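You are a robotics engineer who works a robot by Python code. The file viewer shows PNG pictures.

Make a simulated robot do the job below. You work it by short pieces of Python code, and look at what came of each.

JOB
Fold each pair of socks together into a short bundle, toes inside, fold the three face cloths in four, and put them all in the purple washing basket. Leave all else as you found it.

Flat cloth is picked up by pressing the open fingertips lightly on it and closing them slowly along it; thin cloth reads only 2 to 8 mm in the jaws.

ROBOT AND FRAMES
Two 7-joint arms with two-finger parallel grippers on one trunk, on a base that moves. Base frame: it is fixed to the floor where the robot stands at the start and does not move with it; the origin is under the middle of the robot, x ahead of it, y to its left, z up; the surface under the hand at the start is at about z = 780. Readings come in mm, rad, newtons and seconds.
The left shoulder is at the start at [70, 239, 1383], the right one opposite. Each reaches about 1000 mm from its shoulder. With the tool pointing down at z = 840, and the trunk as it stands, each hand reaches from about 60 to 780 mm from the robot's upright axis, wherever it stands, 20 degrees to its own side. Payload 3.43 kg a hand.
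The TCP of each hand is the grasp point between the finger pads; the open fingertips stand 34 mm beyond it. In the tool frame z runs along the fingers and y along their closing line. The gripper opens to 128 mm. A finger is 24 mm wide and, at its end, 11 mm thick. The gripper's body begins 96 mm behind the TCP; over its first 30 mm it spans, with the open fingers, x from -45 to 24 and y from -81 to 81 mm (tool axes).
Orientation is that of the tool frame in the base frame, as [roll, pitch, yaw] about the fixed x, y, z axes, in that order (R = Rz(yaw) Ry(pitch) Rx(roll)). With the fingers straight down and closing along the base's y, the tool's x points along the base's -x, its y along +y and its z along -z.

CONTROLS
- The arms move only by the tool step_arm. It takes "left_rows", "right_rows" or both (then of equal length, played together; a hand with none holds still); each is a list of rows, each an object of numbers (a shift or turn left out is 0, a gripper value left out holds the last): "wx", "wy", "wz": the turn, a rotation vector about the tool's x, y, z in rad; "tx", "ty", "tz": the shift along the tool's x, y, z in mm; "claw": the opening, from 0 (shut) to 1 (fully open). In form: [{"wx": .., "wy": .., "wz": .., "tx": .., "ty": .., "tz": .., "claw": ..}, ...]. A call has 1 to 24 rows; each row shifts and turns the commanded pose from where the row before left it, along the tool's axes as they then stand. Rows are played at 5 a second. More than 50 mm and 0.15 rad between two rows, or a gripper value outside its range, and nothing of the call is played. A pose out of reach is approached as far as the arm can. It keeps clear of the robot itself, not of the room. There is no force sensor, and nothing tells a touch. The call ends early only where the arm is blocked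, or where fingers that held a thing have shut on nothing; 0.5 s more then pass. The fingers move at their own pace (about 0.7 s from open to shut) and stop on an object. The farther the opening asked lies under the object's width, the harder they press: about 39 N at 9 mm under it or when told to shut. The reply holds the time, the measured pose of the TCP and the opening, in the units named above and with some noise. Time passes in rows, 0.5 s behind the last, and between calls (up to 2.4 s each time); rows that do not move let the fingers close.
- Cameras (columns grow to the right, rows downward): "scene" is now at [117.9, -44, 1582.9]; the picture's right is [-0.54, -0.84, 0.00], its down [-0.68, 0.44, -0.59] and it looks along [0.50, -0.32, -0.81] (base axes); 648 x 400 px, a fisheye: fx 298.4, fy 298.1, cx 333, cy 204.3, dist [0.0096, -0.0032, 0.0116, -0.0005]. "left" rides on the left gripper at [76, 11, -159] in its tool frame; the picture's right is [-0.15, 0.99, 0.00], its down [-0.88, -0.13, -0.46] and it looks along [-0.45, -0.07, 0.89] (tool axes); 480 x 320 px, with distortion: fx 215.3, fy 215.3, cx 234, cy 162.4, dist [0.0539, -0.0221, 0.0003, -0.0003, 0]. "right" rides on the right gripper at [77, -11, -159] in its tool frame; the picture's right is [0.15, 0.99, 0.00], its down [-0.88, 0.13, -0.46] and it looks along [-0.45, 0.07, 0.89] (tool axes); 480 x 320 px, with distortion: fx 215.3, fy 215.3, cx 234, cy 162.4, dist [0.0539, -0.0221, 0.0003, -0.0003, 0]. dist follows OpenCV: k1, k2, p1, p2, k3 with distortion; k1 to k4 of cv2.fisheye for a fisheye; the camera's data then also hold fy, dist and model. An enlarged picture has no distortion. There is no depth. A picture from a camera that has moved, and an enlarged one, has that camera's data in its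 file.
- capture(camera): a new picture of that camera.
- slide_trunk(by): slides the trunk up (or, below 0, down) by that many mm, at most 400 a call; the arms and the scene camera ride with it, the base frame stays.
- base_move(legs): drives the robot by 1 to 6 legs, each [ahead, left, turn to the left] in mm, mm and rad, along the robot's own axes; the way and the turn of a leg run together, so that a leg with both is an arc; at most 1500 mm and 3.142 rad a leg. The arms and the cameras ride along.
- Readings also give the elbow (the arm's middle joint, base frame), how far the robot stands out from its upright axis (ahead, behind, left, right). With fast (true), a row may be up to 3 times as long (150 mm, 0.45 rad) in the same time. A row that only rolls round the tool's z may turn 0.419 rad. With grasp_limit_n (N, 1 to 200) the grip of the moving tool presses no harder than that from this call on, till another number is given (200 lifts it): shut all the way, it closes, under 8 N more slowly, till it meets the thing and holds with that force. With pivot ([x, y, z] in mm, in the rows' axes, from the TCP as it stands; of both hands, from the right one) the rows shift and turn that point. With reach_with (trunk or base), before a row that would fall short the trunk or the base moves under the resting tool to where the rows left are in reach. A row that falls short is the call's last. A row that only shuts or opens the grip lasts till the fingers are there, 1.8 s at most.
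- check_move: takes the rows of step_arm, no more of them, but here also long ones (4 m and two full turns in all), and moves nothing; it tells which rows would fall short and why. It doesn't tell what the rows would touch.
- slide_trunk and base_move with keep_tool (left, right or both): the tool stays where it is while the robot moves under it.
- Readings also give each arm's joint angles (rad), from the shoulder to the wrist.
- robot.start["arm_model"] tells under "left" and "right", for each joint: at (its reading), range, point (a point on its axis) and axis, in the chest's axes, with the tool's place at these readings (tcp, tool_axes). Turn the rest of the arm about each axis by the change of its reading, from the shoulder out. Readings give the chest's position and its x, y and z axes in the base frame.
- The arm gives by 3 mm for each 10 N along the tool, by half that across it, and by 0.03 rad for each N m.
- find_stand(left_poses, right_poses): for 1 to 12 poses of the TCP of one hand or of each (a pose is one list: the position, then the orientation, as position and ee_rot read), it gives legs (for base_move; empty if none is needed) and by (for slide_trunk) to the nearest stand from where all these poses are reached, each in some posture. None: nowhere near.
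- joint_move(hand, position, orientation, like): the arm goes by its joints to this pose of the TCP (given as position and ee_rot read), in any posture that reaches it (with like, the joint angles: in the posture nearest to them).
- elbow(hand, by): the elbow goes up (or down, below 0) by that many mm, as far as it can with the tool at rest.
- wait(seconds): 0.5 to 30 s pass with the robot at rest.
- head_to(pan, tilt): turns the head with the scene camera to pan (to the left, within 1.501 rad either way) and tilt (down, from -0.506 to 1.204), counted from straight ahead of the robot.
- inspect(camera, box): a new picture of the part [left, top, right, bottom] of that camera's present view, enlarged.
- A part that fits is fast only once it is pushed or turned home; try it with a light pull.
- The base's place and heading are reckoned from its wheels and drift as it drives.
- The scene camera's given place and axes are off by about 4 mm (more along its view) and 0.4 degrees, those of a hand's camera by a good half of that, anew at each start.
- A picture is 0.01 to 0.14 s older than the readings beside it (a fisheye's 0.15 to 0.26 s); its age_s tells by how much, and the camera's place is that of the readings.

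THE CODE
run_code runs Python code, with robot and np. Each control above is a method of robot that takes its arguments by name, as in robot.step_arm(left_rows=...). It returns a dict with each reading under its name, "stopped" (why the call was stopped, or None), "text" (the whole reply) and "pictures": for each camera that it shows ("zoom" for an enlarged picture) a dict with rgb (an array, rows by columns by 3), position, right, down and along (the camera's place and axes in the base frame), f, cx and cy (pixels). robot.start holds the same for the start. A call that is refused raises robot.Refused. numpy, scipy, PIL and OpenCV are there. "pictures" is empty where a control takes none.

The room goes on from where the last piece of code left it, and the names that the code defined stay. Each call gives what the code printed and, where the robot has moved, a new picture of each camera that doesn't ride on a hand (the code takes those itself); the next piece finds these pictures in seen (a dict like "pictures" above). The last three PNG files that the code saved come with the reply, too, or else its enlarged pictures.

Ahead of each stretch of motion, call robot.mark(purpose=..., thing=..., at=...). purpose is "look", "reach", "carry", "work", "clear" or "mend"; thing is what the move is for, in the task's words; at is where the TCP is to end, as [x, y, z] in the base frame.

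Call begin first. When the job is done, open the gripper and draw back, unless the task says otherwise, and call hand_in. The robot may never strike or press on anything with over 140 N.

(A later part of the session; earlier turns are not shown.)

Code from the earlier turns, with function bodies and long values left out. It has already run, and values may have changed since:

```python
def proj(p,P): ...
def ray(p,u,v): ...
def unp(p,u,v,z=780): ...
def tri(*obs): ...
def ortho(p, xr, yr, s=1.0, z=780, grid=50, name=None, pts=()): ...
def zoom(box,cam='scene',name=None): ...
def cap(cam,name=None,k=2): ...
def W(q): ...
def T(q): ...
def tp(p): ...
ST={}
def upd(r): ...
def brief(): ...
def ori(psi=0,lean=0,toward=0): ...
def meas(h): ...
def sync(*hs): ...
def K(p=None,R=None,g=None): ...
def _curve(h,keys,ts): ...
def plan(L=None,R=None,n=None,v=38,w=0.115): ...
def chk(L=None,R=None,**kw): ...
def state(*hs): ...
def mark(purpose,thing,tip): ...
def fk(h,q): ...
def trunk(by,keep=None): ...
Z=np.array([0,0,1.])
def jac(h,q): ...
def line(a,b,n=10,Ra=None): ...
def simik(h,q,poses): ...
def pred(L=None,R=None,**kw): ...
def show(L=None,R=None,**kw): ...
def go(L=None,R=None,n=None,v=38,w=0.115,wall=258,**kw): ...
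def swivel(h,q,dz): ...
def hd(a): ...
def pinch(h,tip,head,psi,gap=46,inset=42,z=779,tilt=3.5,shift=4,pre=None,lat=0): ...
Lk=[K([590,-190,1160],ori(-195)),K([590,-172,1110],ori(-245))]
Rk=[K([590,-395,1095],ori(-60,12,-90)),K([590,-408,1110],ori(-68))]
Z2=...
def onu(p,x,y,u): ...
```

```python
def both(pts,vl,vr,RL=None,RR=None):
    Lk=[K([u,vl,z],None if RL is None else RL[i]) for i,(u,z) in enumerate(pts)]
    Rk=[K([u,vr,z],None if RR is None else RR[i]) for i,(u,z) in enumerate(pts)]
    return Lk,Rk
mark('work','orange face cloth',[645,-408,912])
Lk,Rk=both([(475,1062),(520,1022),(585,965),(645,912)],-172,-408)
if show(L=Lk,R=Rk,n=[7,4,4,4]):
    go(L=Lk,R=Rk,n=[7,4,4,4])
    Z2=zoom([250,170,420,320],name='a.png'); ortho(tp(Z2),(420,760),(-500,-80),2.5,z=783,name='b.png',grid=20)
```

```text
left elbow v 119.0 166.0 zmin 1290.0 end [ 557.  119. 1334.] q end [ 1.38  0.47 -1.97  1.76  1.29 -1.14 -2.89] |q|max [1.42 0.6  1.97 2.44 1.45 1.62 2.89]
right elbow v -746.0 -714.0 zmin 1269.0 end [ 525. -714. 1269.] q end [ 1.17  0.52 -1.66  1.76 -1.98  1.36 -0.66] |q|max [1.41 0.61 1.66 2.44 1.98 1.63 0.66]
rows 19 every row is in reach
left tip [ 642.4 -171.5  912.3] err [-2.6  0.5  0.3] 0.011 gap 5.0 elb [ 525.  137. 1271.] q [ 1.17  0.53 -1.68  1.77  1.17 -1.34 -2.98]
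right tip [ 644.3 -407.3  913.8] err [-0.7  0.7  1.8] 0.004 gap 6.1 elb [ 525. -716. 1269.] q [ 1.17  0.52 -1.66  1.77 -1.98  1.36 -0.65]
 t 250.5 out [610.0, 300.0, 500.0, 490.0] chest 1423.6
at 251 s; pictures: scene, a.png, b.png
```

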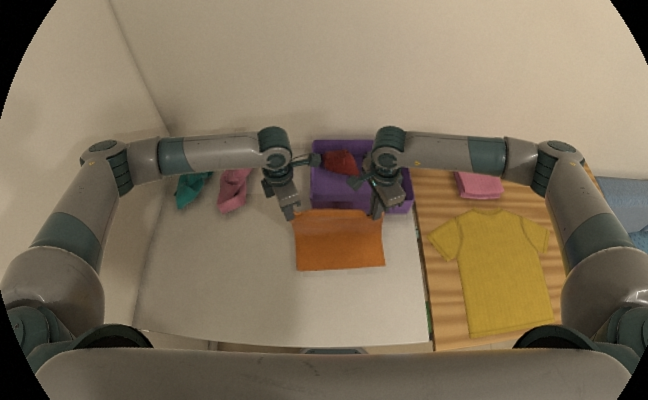

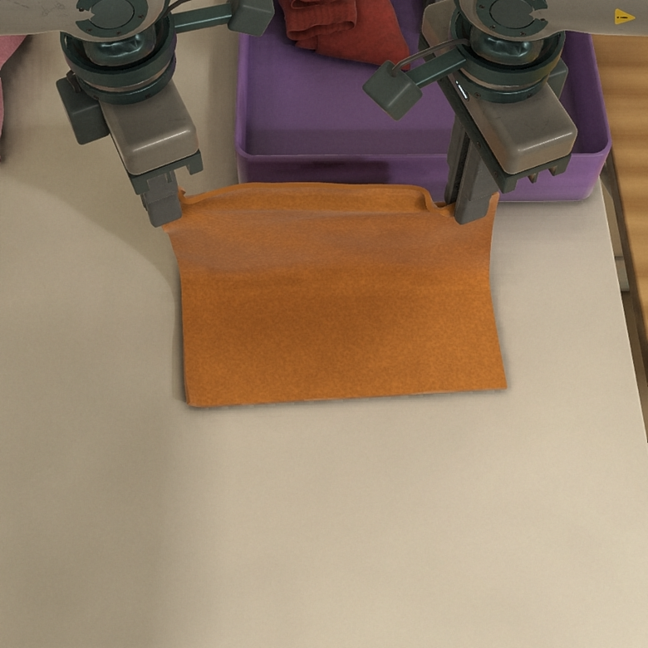

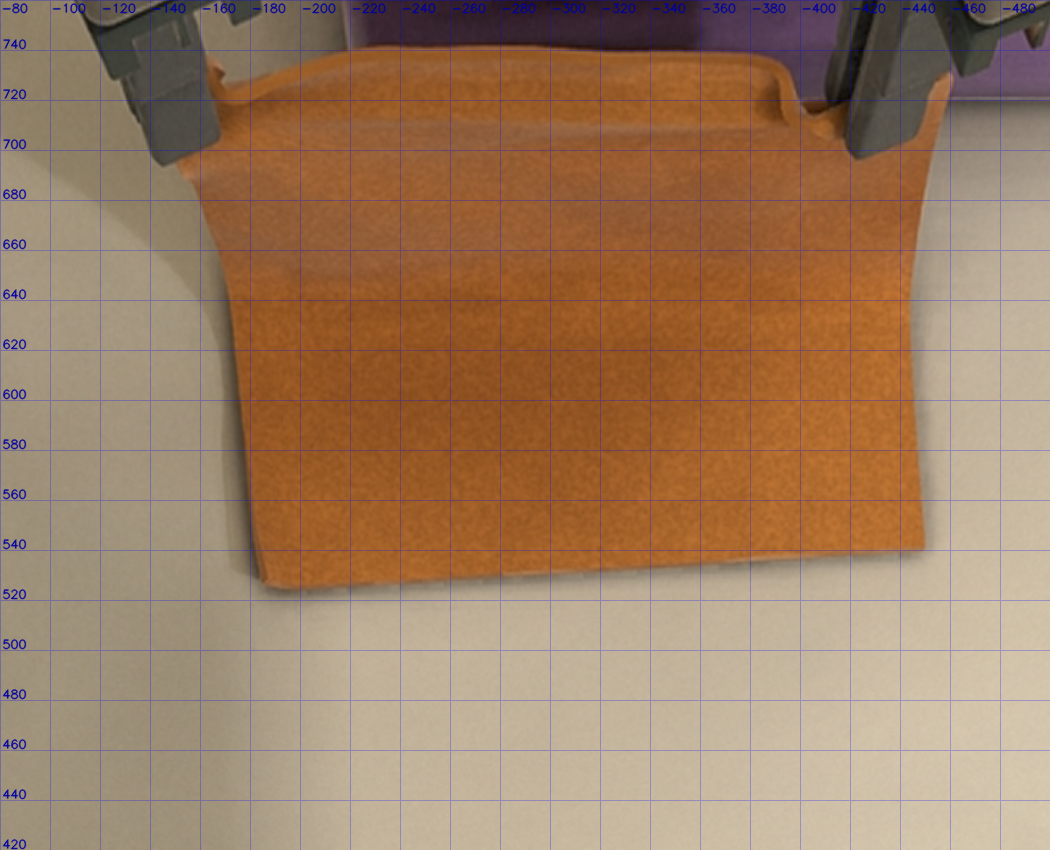

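```python
mark('work','orange face cloth',[566,-425,801])
Lk=[K([615,-179,895],ori(-242,10,180)),K([578,-186,855],ori(-242,20,180)),K([553,-191,818],ori(-244,27,180)),K([546,-192,801],ori(-245,30,180))]
Rk=[K([625,-414,895],ori(-70,10,180)),K([596,-420,855],ori(-72,20,180)),K([574,-424,818],ori(-74,27,180)),K([567,-425,801],ori(-75,30,180))]
if show(L=Lk,R=Rk,n=[3,3,3,2]):
    go(L=Lk,R=Rk,n=[3,3,3,2])
    Z2=zoom([250,170,420,320],name='a.png'); L3=cap('left'); R3=cap('right')
    ortho(tp(L3),(460,720),(-340,-100),3,z=785,name='b.png',grid=20); ortho(tp(R3),(460,720),(-520,-280),3,z=785,name='c.png',grid=20)
```

```text
left elbow v 124.0 145.0 zmin 1149.0 end [ 454.  124. 1149.] q end [ 0.83  0.49 -1.93  2.    0.13 -1.45 -2.4 ] |q|max [1.16 0.54 1.93 2.05 1.09 1.45 2.9 ]
right elbow v -743.0 -700.0 zmin 1209.0 end [ 506. -700. 1219.] q end [ 1.07  0.47 -2.23  1.99 -2.96  1.31  0.28] |q|max [1.15 0.6  2.23 2.03 2.96 1.35 0.6 ]
rows 11 right hand would fall short: row 11 (row 11: joint 3, 5 at its end (1 is at the shoulder); short by 8.0 mm and 0.017 rad; another posture of the arm reaches the last pose; with reach_with the robot looks for a place from which the rows are in reach)
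at 251 s; pictures: scene
```

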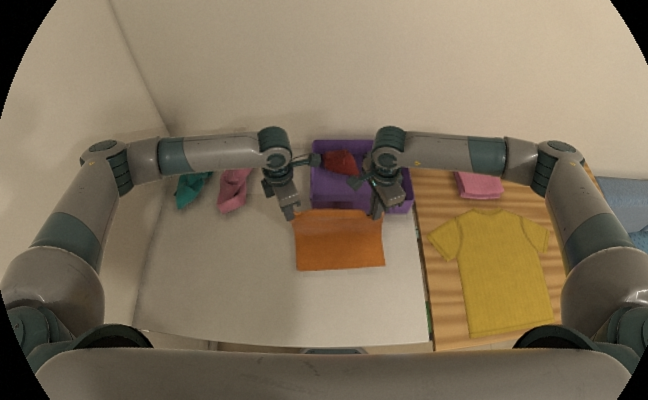

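```python
Lk=[K([615,-179,895],ori(-242,10,180)),K([578,-186,855],ori(-242,20,180)),K([553,-191,818],ori(-244,27,180)),K([546,-192,801],ori(-245,30,180))]
Rk=[K([625,-414,895],ori(-70,8,180)),K([596,-420,855],ori(-72,15,180)),K([574,-424,818],ori(-74,20,180)),K([567,-425,800],ori(-75,22,180))]
if show(L=Lk,R=Rk,n=[3,3,3,2]):
    go(L=Lk,R=Rk,n=[3,3,3,2])
    Z2=zoom([250,170,420,320],name='a.png'); L3=cap('left'); R3=cap('right')
    ortho(tp(L3),(460,720),(-340,-100),3,z=785,name='b.png',grid=20); ortho(tp(R3),(460,720),(-520,-280),3,z=785,name='c.png',grid=20)
```

```text
left elbow v 124.0 145.0 zmin 1149.0 end [ 454.  124. 1149.] q end [ 0.83  0.49 -1.93  2.    0.13 -1.45 -2.4 ] |q|max [1.16 0.54 1.93 2.05 1.09 1.45 2.9 ]
right elbow v -743.0 -719.0 zmin 1195.0 end [ 479. -728. 1203.] q end [ 0.98  0.55 -2.    1.97 -2.78  1.26  0.01] |q|max [1.16 0.6  2.   2.   2.78 1.35 0.61]
rows 11 every row is in reach
left tip [ 542.6 -191.   801.7] err [-3.4  1.   0.7] 0.011 gap 5.0 elb [ 451.  126. 1151.] q [ 0.83  0.5  -1.94  2.01  0.13 -1.44 -2.4 ]
right tip [ 566.  -424.4  801.7] err [-1.   0.6  1.7] 0.006 gap 6.1 elb [ 447. -741. 1171.] q [ 0.86  0.59 -1.82  1.97 -2.8   1.32 -0.14]
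 t 253.5 out [480.0, 300.0, 490.0, 520.0] chest 1422.1
at 254 s; pictures: scene, a.png, b.png, c.png
```

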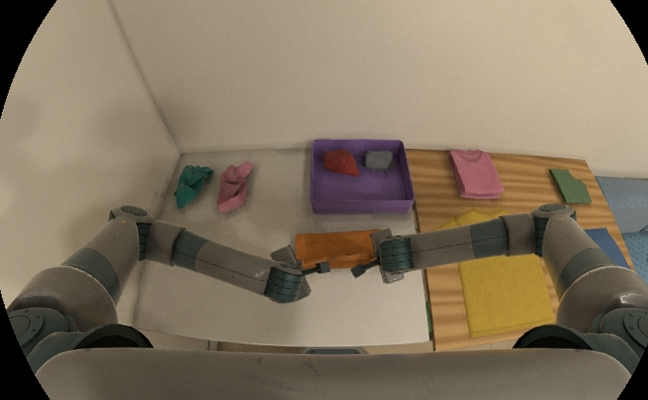

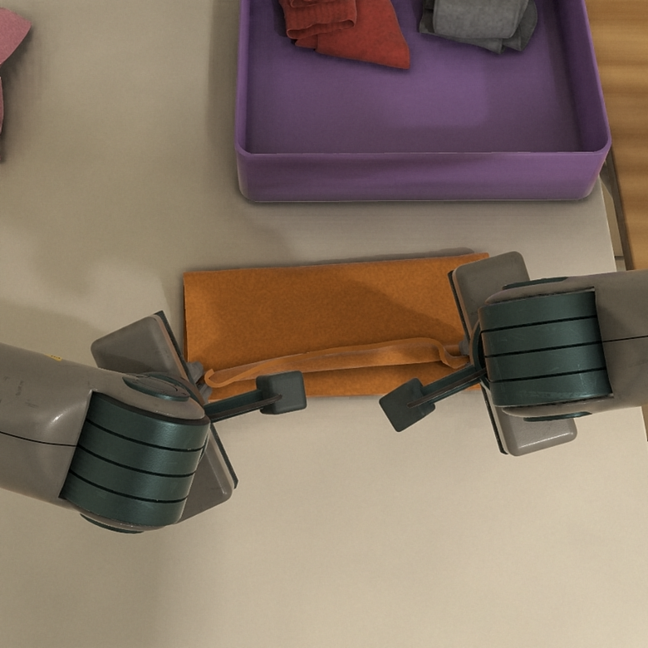

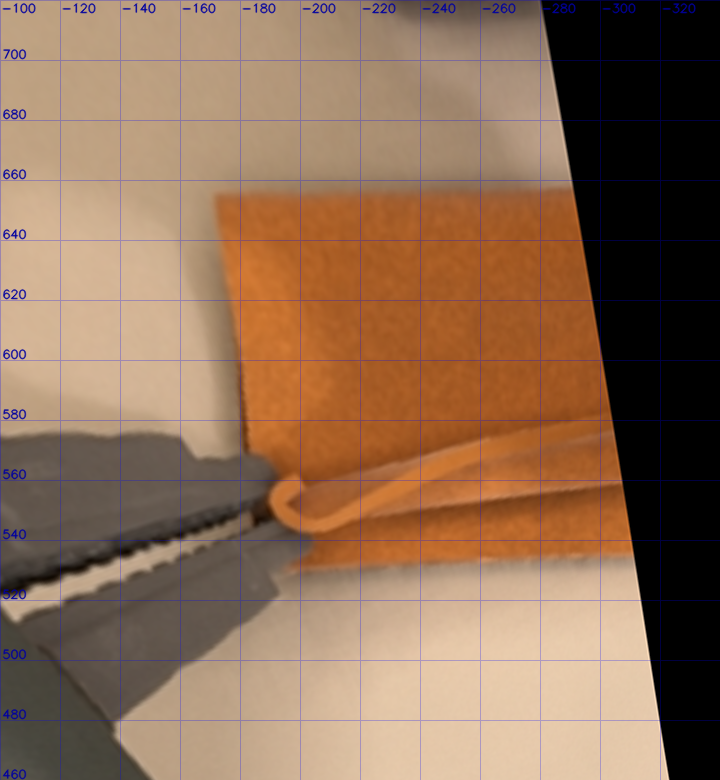

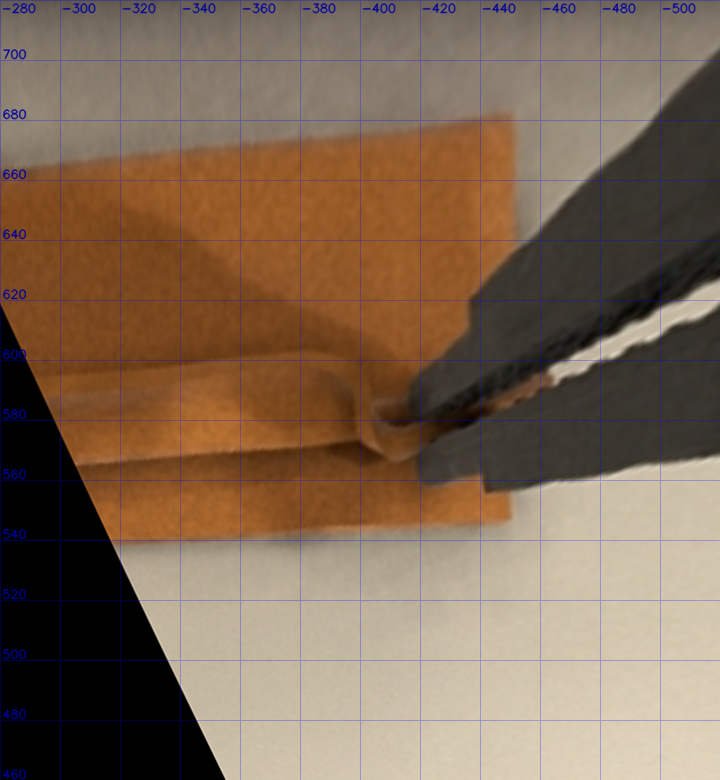

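```python
mark('clear','orange face cloth',[540,-425,860])
Lk=[K([544,-192,804],None,26),K([524,-190,815]),K([505,-175,865],ori(-240,20,180))]
Rk=[K([562,-425,802],None,26),K([542,-425,813]),K([525,-425,865],ori(-65,14,180))]
go(L=Lk,R=Rk,n=[2,2,3])
Z2=zoom([270,190,410,300],name='a.png'); L3=cap('left'); R3=cap('right')
ortho(tp(L3),(460,720),(-340,-100),3,z=785,name='b.png',grid=20); ortho(tp(R3),(460,720),(-520,-280),3,z=785,name='c.png',grid=20);
```

```text
left tip [ 503.4 -173.6  865.9] err [-1.6  1.4  0.9] 0.006 gap 26.0 elb [ 459.  155. 1181.] q [ 0.9   0.58 -1.85  2.23  0.38 -1.55 -2.38]
right tip [ 524.  -425.9  865.7] err [-1.  -0.9  0.7] 0.003 gap 26.0 elb [ 466. -754. 1208.] q [ 0.97  0.62 -1.82  2.17 -2.57  1.43 -0.29]
 t 256.3 out [460.0, 300.0, 520.0, 540.0] chest 1422.1
at 256 s; pictures: scene, a.png, b.png, c.png
```

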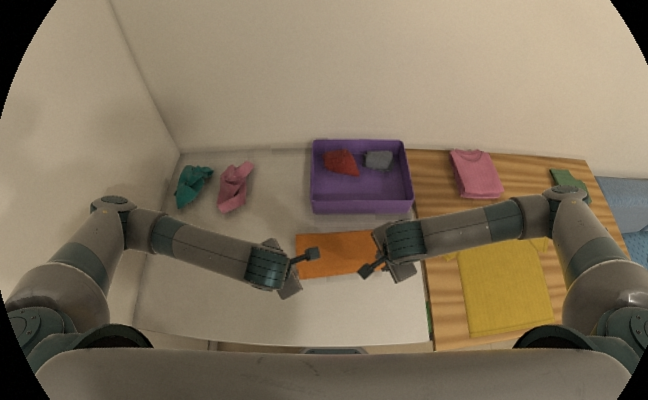

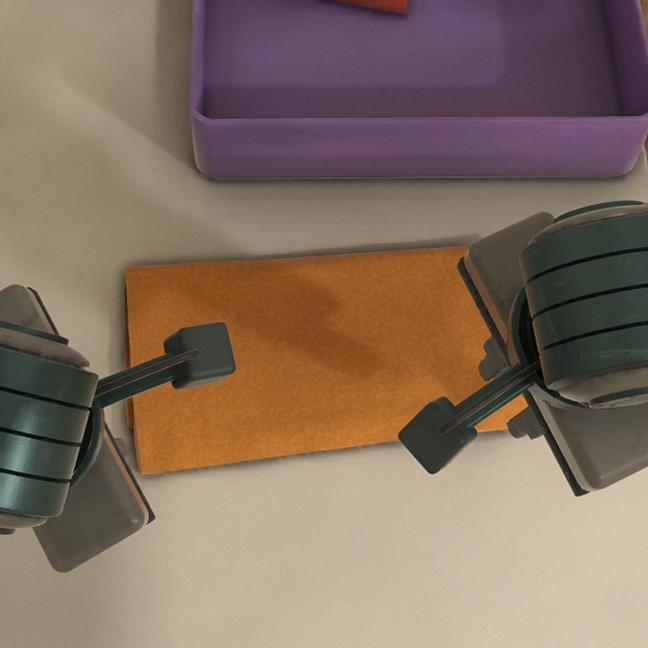

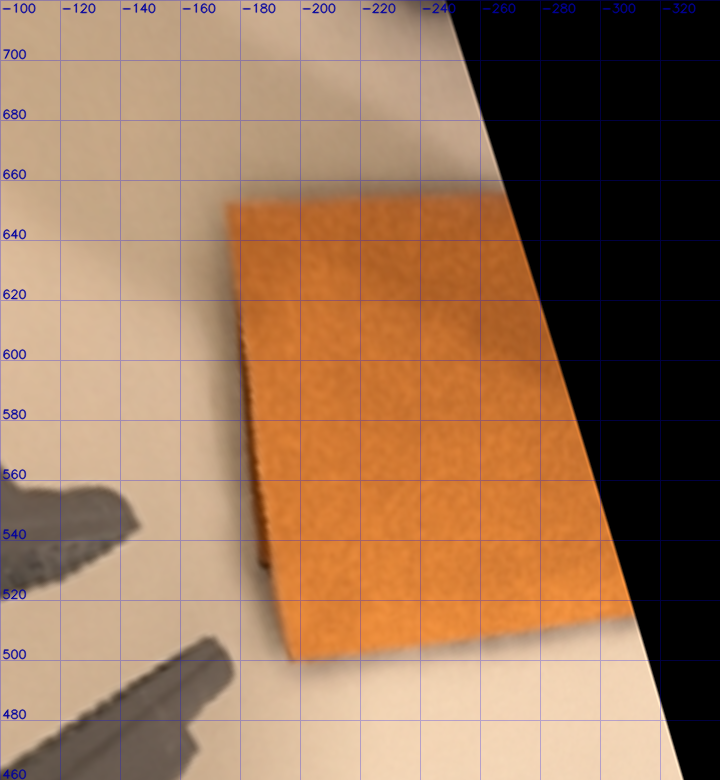

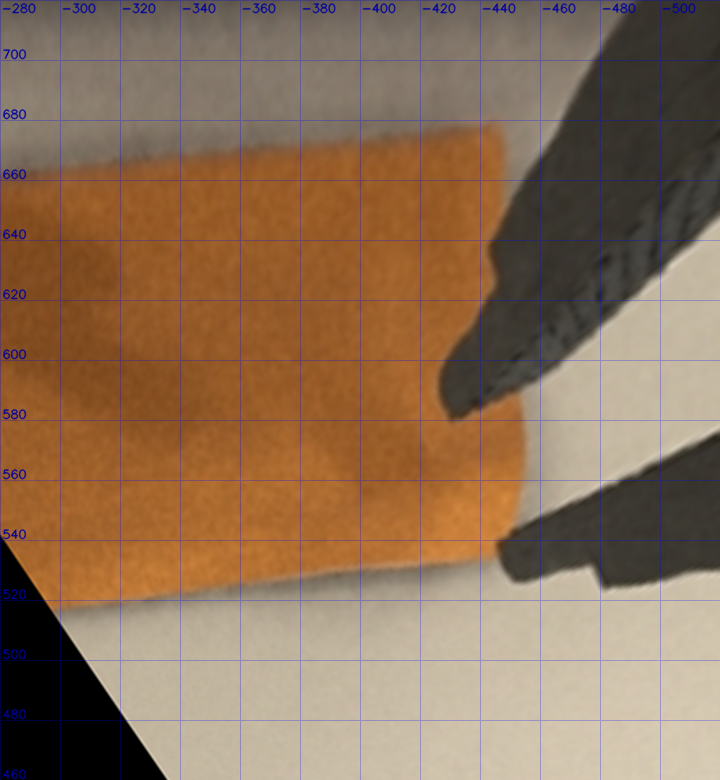

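```python
mark('mend','orange face cloth',[512,-205,780])
A=np.array([500,-196.5,0]); d=hd(-40); c=A+13*d
Lk=[K([505,-195,835],ori(-170,6,170),38),K(c+802*Z,ori(-130,3.5,140))]
Rk=[K([540,-470,880],ori(-40,5,180)),K([560,-500,890],ori(-20))]
if show(L=Lk,R=Rk,w=0.14):
    go(L=Lk,R=Rk,w=0.14)
    L3=cap('left','l.png'); ortho(tp(L3),(440,640),(-300,-100),4,z=784,name='b.png',grid=20)
    Z2=zoom([270,190,410,300]); ortho(tp(Z2),(440,720),(-500,-120),2.5,z=785,name='a.png',grid=20)
```

```text
left elbow v 116.0 153.0 zmin 1073.0 end [ 359.  116. 1073.] q end [ 0.47  0.47 -1.19  1.92  0.57 -1.6  -1.06] |q|max [0.88 0.56 1.81 2.22 0.61 1.61 2.33]
right elbow v -795.0 -756.0 zmin 1214.0 end [ 487. -795. 1313.] q end [ 1.27  0.74 -1.97  2.02 -2.07  1.16 -1.36] |q|max [1.27 0.74 1.97 2.17 2.55 1.41 1.36]
rows 16 every row is in reach
left tip [ 507.9 -203.5  802.7] err [-2.   1.3  0.7] 0.005 gap 37.2 elb [ 359.  117. 1077.] q [ 0.47  0.48 -1.2   1.92  0.58 -1.59 -1.05]
right tip [ 558.9 -501.3  890.7] err [-1.1 -1.3  0.7] 0.004 gap 26.0 elb [ 489. -796. 1315.] q [ 1.28  0.74 -1.99  2.03 -2.07  1.14 -1.35]
 t 260.5 out [510.0, 300.0, 480.0, 580.0] chest 1422.8
at 261 s; pictures: scene, l.png, b.png, a.png
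```

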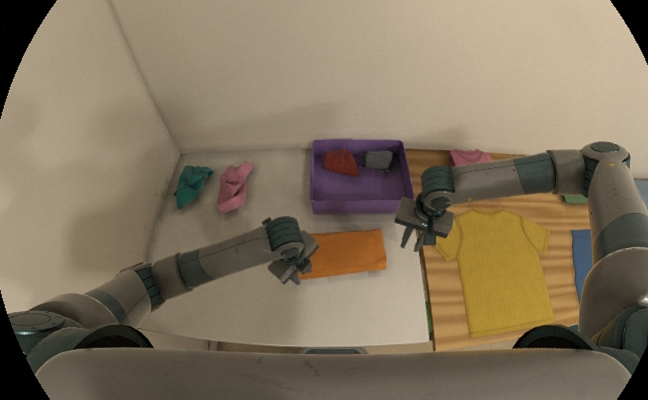

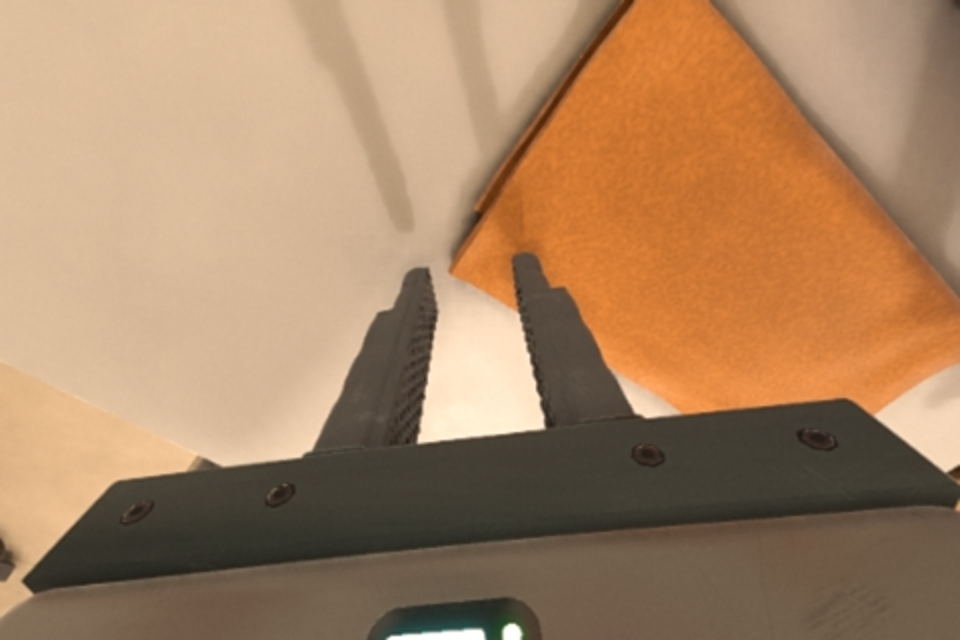

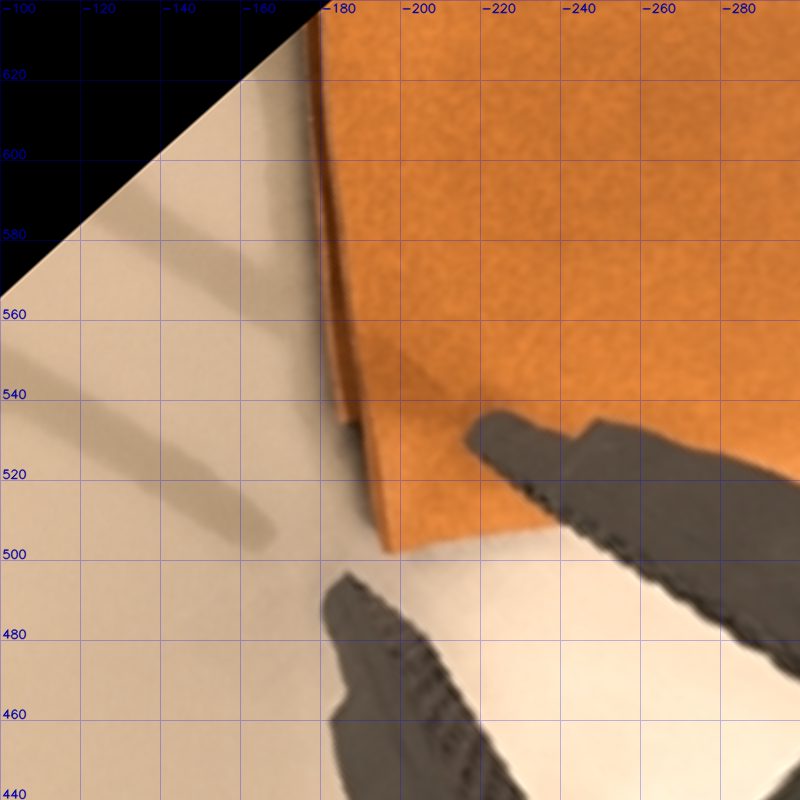

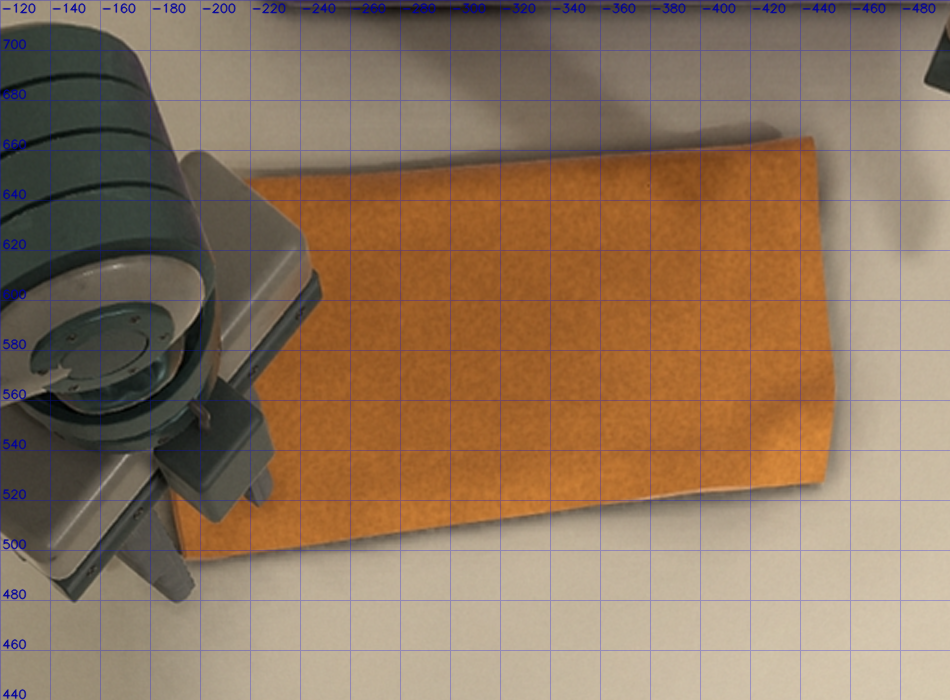

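```python
sync()
c=pinch('left',[502,-196],-42,-132,gap=38,inset=33,z=779.5,shift=14)
L3=cap('left','l.png')
if ST['left_finger_gap']>3:
    mark('mend','orange face cloth',[556,-204,800])
    go(L=[K([545,-212,835]),K([592,-206,885],ori(-125,6,160))],n=[3,3])
    L4=cap('left','l2.png'); Z2=zoom([270,190,410,300],name='a.png')
```

```text
left tip [ 523.1 -215.2  783.6] err [ 0.3 -0.5  4.1] 0.01 gap 3.8 elb [ 367.  103. 1074.] q [ 0.48  0.44 -1.22  1.84  0.56 -1.53 -1.11]
 t 263.5 out [510.0, 300.0, 470.0, 580.0] chest 1422.8
left tip [ 591.7 -206.6  885.5] err [-0.3 -0.6  0.5] 0.006 gap 3.6 elb [ 416.  105. 1108.] q [ 0.62  0.44 -1.1   1.93  0.69 -1.71 -1.01]
 t 265.2 out [550.0, 300.0, 470.0, 580.0] chest 1422.8
at 265 s; pictures: scene, l.png, l2.png, a.png
```

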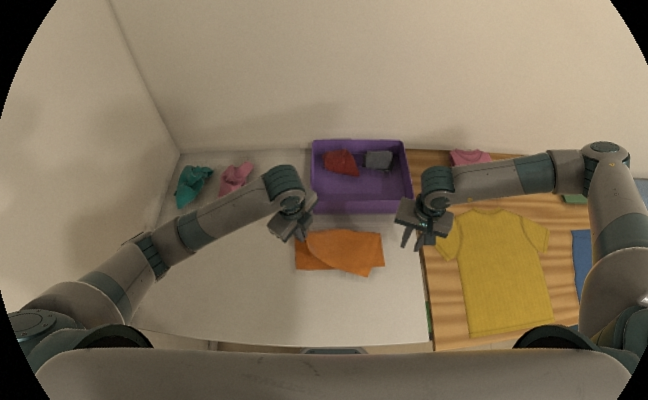

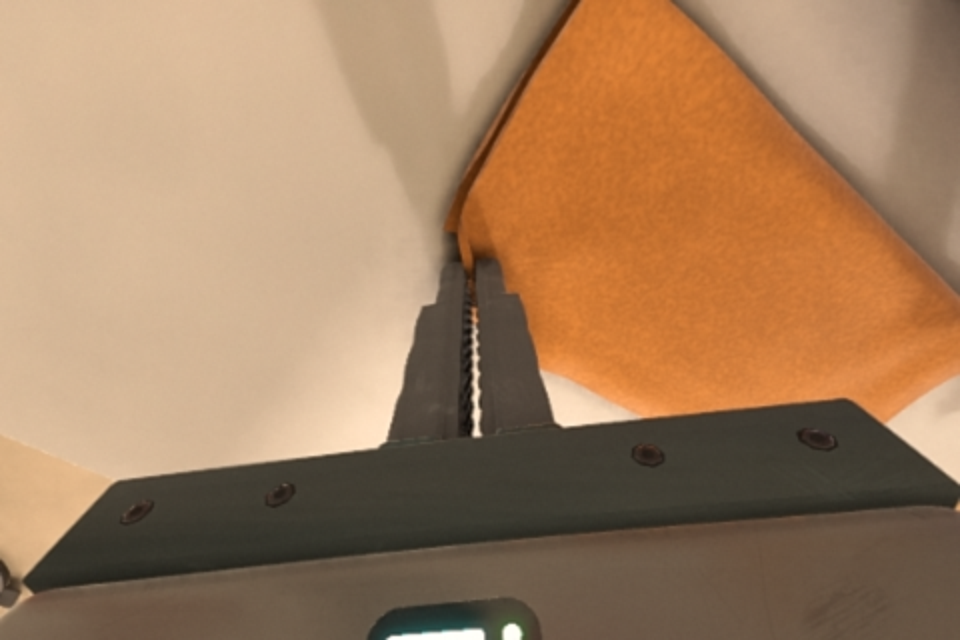

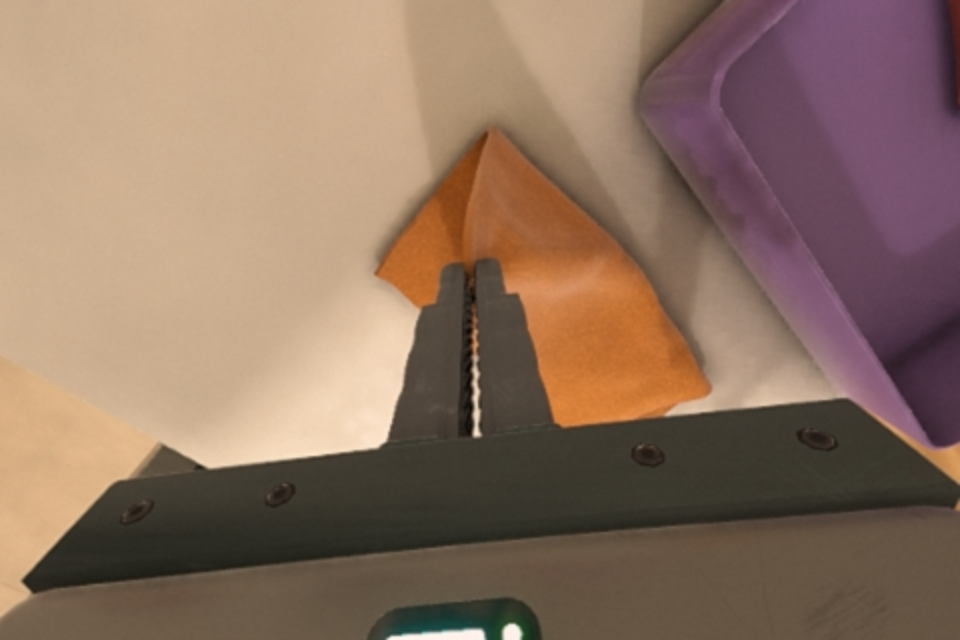

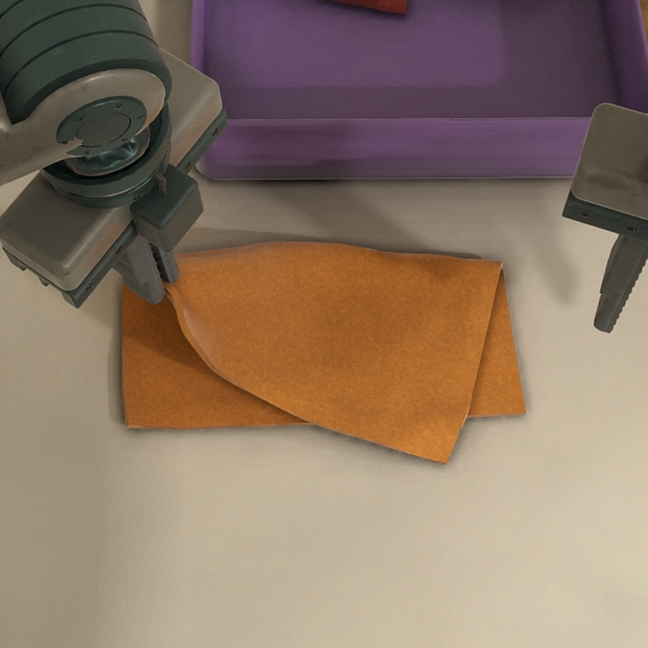

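```python
ortho(tp(Z2),(440,720),(-500,-120),2.5,z=785,name='a.png',grid=20)
B=T(unp(Z2,447,463,784))+[6,0,0]; print(B)
d=hd(28); c=np.array([B[0],B[1],0])+14*d
mark('mend','orange face cloth',c+780*Z)
Rk=[K(c+[5,-25,845],ori(-50,3,208),38),K(c+803*Z,ori(-62,3.5,208))]
if show(R=Rk):
    go(R=Rk); R3=cap('right','r.png'); ortho(tp(R3),(440,640),(-500,-300),4,z=784,name='b.png',grid=20)
```

```text
[ 509.93019803 -393.65087173  784.        ]
right elbow v -788.0 -710.0 zmin 1196.0 end [ 486. -710. 1196.] q end [ 0.97  0.51 -1.84  1.91 -2.35  1.24 -0.45] |q|max [1.26 0.72 1.97 2.04 2.35 1.25 1.25]
rows 7 every row is in reach
right tip [ 522.5 -387.2  802.8] err [ 0.2 -0.1 -0.2] 0.005 gap 39.1 elb [ 485. -709. 1195.] q [ 0.97  0.5  -1.85  1.91 -2.36  1.24 -0.45]
 t 268.2 out [550.0, 300.0, 470.0, 490.0] chest 1423.1
at 268 s; pictures: scene, a.png, r.png, b.png
```

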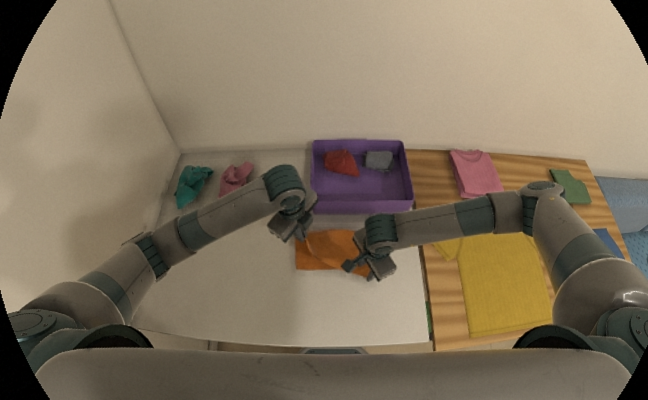

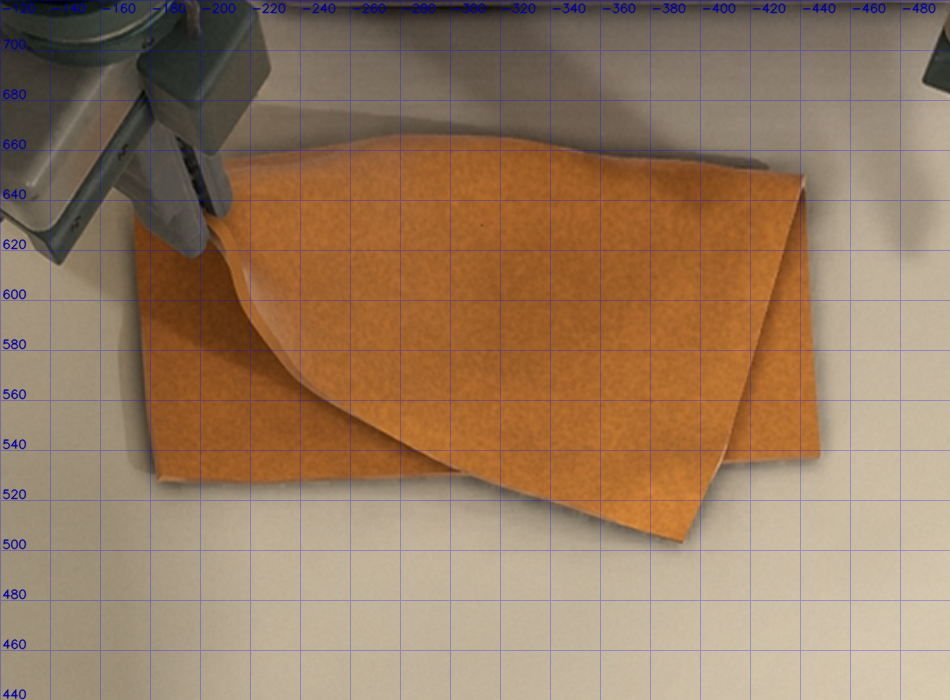

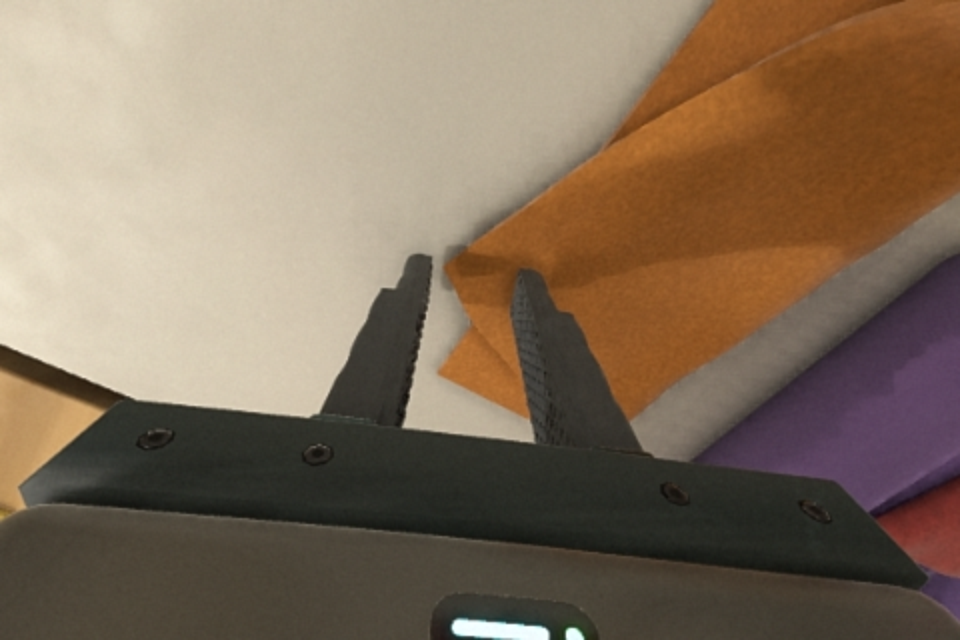

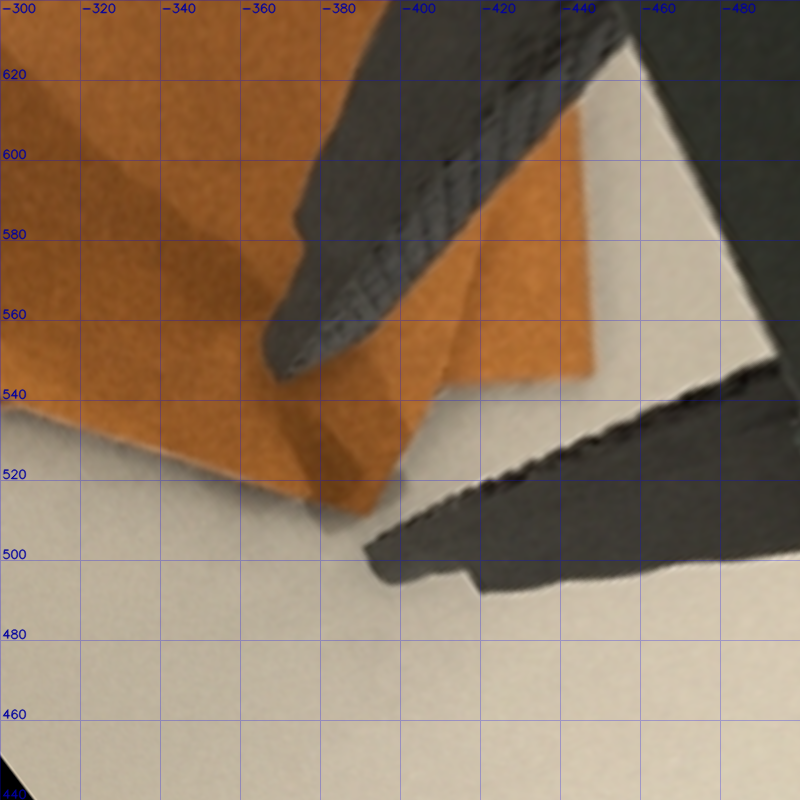

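```python
sync('right')
c=pinch('right',[511,-393],32,-58,gap=38,inset=31,z=779.5,shift=14)
R3=cap('right','r.png')
if ST['right_finger_gap']>3:
    mark('mend','orange face cloth',[615,-424,888])
    go(L=[K([600,-206,888]),K([608,-203,888],ori(-128,6,170))],R=[K([565,-400,838],ori(-55,3,190)),K([617,-423,888],ori(-50,6,180))],n=[4,4])
    Z2=zoom([270,190,410,300],name='a.png'); ortho(tp(Z2),(440,720),(-500,-120),2.5,z=785,name='b.png',grid=20)
```

```text
right tip [ 532.8 -378.6  784.3] err [-0.3  0.6  4.8] 0.005 gap 6.5 elb [ 489. -697. 1189.] q [ 0.96  0.47 -1.86  1.82 -2.34  1.19 -0.55]
 t 276.0 out [550.0, 300.0, 470.0, 480.0] chest 1423.2
left tip [ 607.4 -203.8  888.7] err [-0.6 -0.8  0.7] 0.003 gap 3.6 elb [ 426.  102. 1115.] q [ 0.66  0.44 -1.12  1.89  0.7  -1.71 -1.07]
right tip [ 616.7 -422.1  887.8] err [-0.3  0.9 -0.2] 0.006 gap 6.5 elb [ 516. -734. 1273.] q [ 1.18  0.56 -1.82  1.9  -2.15  1.26 -0.79]
 t 278.1 out [570.0, 300.0, 470.0, 520.0] chest 1423.1
at 278 s; pictures: scene, r.png, a.png, b.png
```

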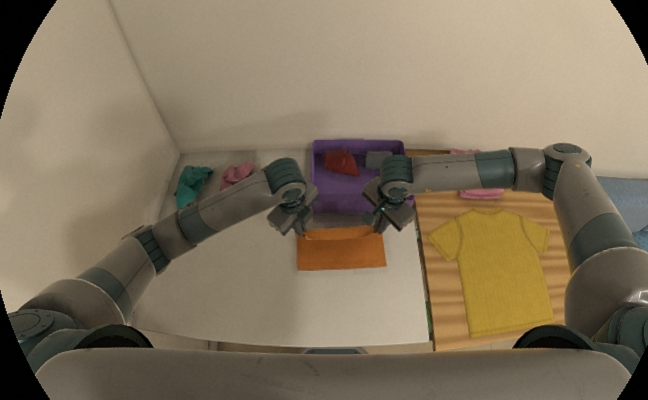

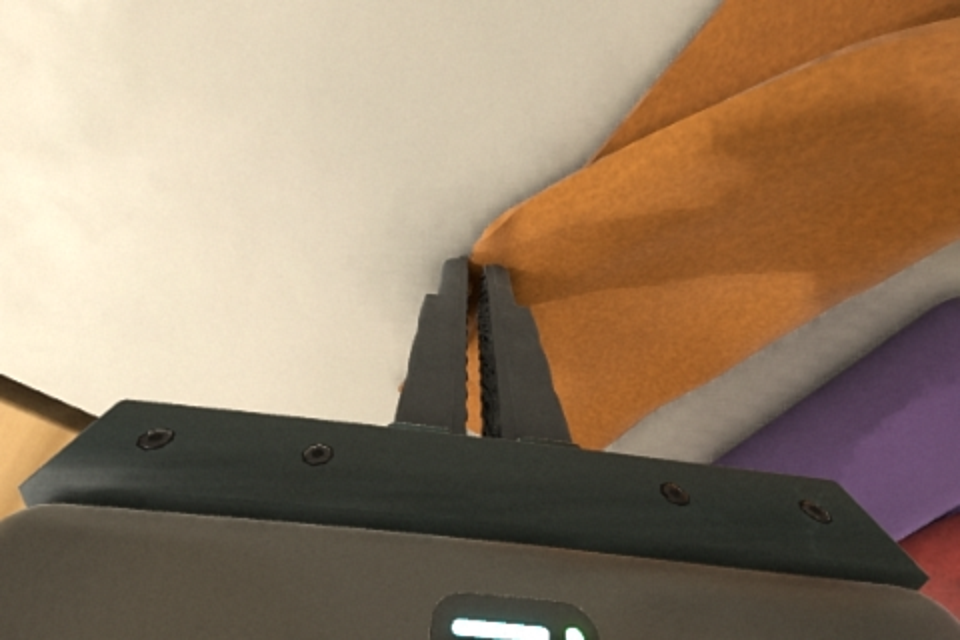

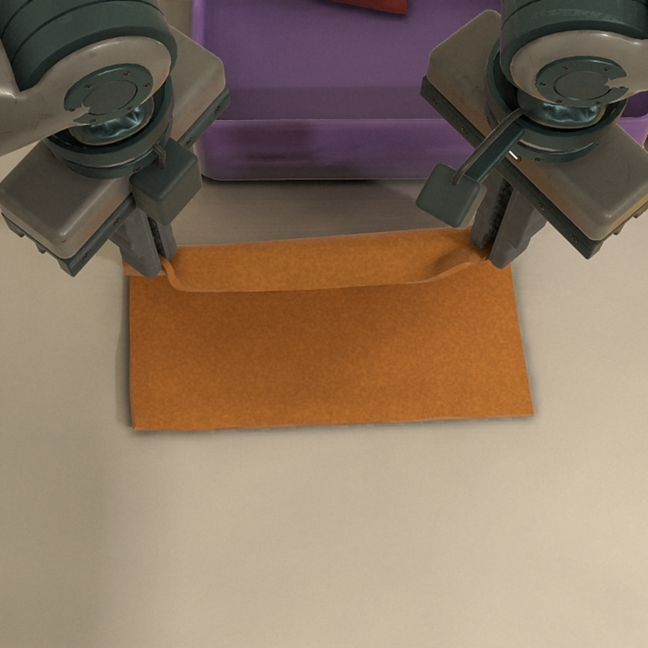

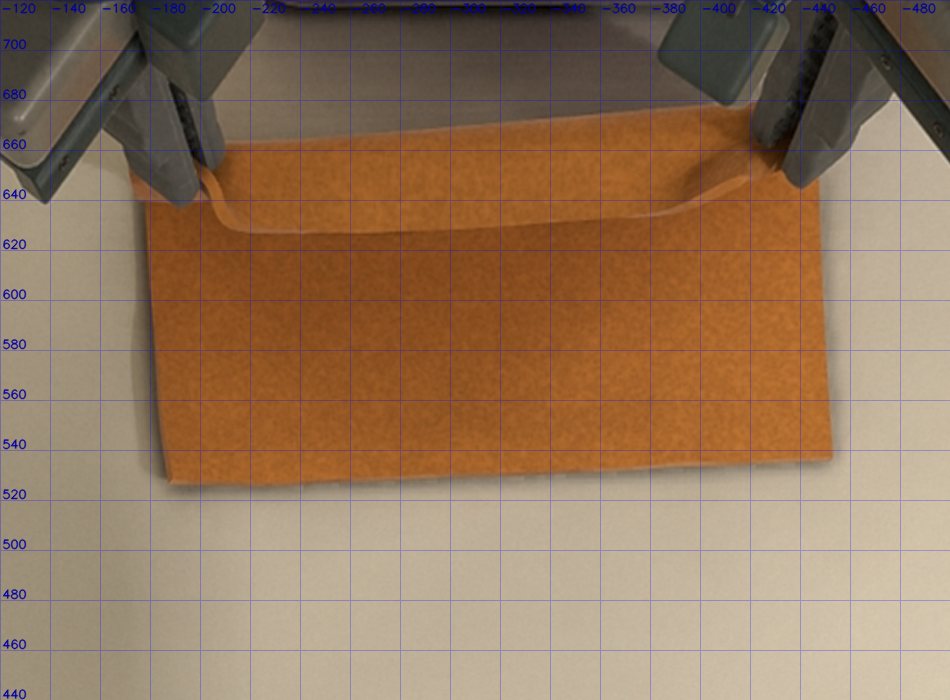

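```python
mark('mend','orange face cloth',[566,-429,799])
Lk=[K([580,-206,850],ori(-130,12,170)),K([562,-207,815],ori(-130,16,170)),K([558,-207,799])]
Rk=[K([589,-427,850],ori(-50,11,190)),K([570,-429,815],ori(-50,15,190)),K([566,-429,799])]
go(L=Lk,R=Rk,n=[3,3,2])
Z2=zoom([270,190,410,300],name='a.png'); L3=cap('left'); R3=cap('right')
ortho(tp(L3),(460,720),(-340,-100),3,z=788,name='b.png',grid=20); ortho(tp(R3),(460,720),(-520,-280),3,z=788,name='c.png',grid=20);
```

```text
left tip [ 557.6 -207.2  799.2] err [-0.4 -0.2  0.2] 0.004 gap 3.6 elb [ 359.  120. 1078.] q [ 0.48  0.48 -1.26  1.92  0.35 -1.47 -1.01]
right tip [ 565.6 -428.5  799.1] err [-0.4  0.5  0.1] 0.008 gap 6.5 elb [ 470. -745. 1206.] q [ 0.97  0.6  -1.9   1.93 -2.6   1.17 -0.6 ]
 t 280.4 out [500.0, 300.0, 490.0, 530.0] chest 1423.4
at 280 s; pictures: scene, a.png, b.png, c.png
```

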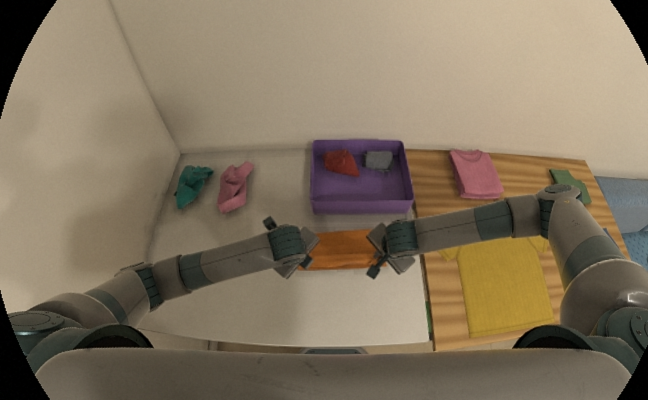

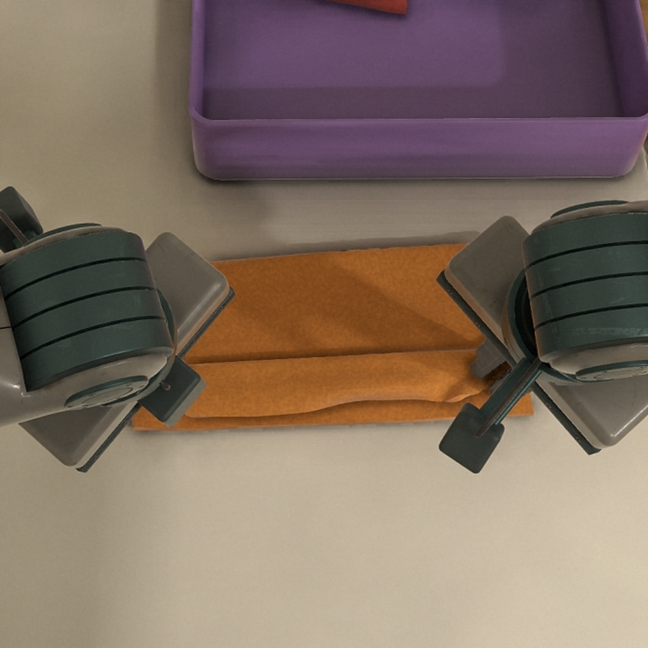

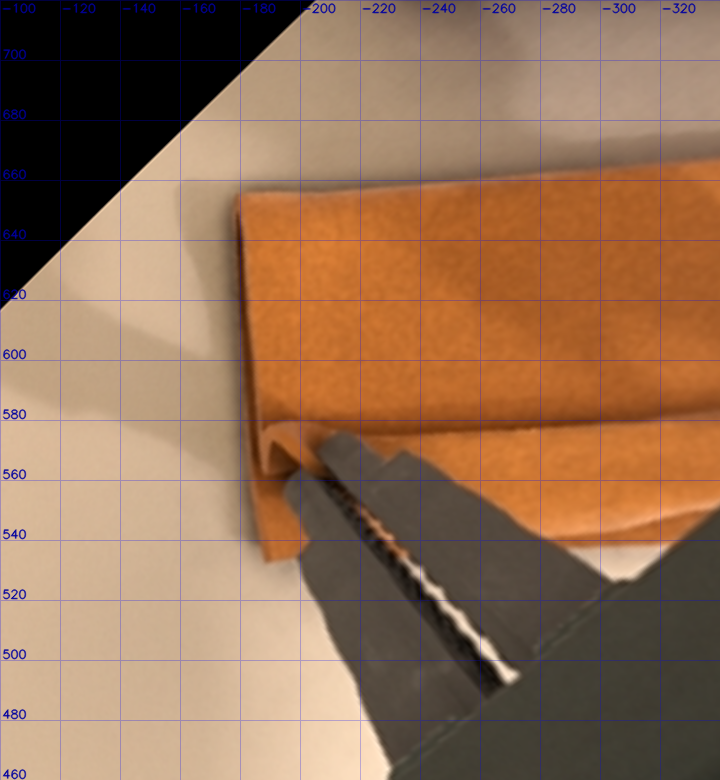

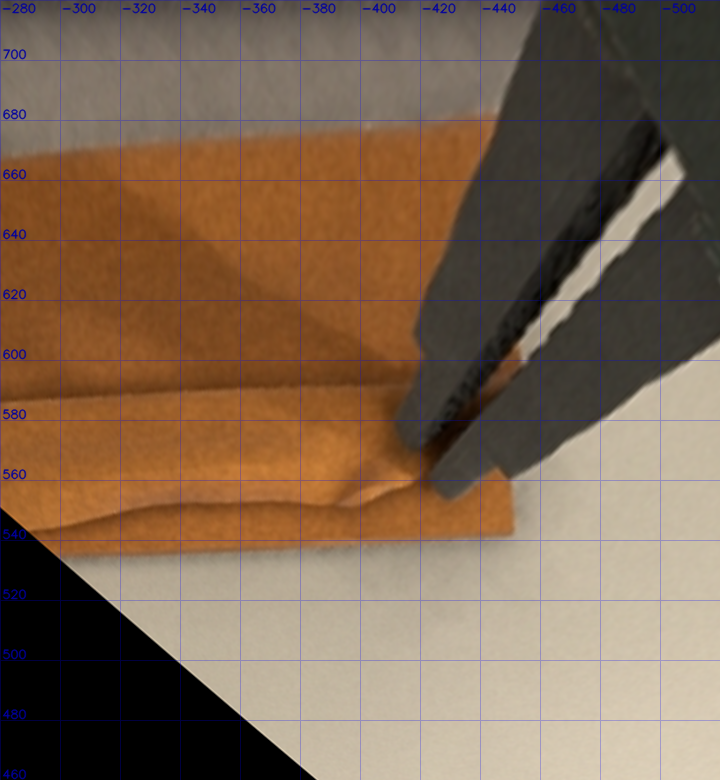

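```python
mark('mend','orange face cloth',[690,-424,900])
Lk=[K([590,-206,860],ori(-130,10,170)),K([645,-202,903],ori(-128,4,170)),K([682,-199,899],ori(-126,0,170))]
Rk=[K([598,-427,860],ori(-50,9,190)),K([653,-424,903],ori(-52,4,190)),K([690,-421,899],ori(-54,0,190))]
go(L=Lk,R=Rk,n=[3,3,3])
Z2=zoom([270,170,410,300],name='a.png'); ortho(tp(Z2),(480,760),(-500,-120),2.5,z=785,name='b.png',grid=20);
```

```text
left tip [ 681.7 -199.6  899.7] err [-0.3 -0.6  0.7] 0.005 gap 3.6 elb [ 473.   70. 1144.] q [ 0.78  0.35 -1.06  1.6   0.84 -1.72 -1.21]
right tip [ 689.8 -419.6  899.2] err [-0.2  1.4  0.2] 0.005 gap 6.5 elb [ 540. -701. 1290.] q [ 1.24  0.48 -1.76  1.59 -1.88  1.24 -1.01]
 t 282.8 out [660.0, 300.0, 440.0, 490.0] chest 1423.0
at 283 s; pictures: scene, a.png, b.png
```

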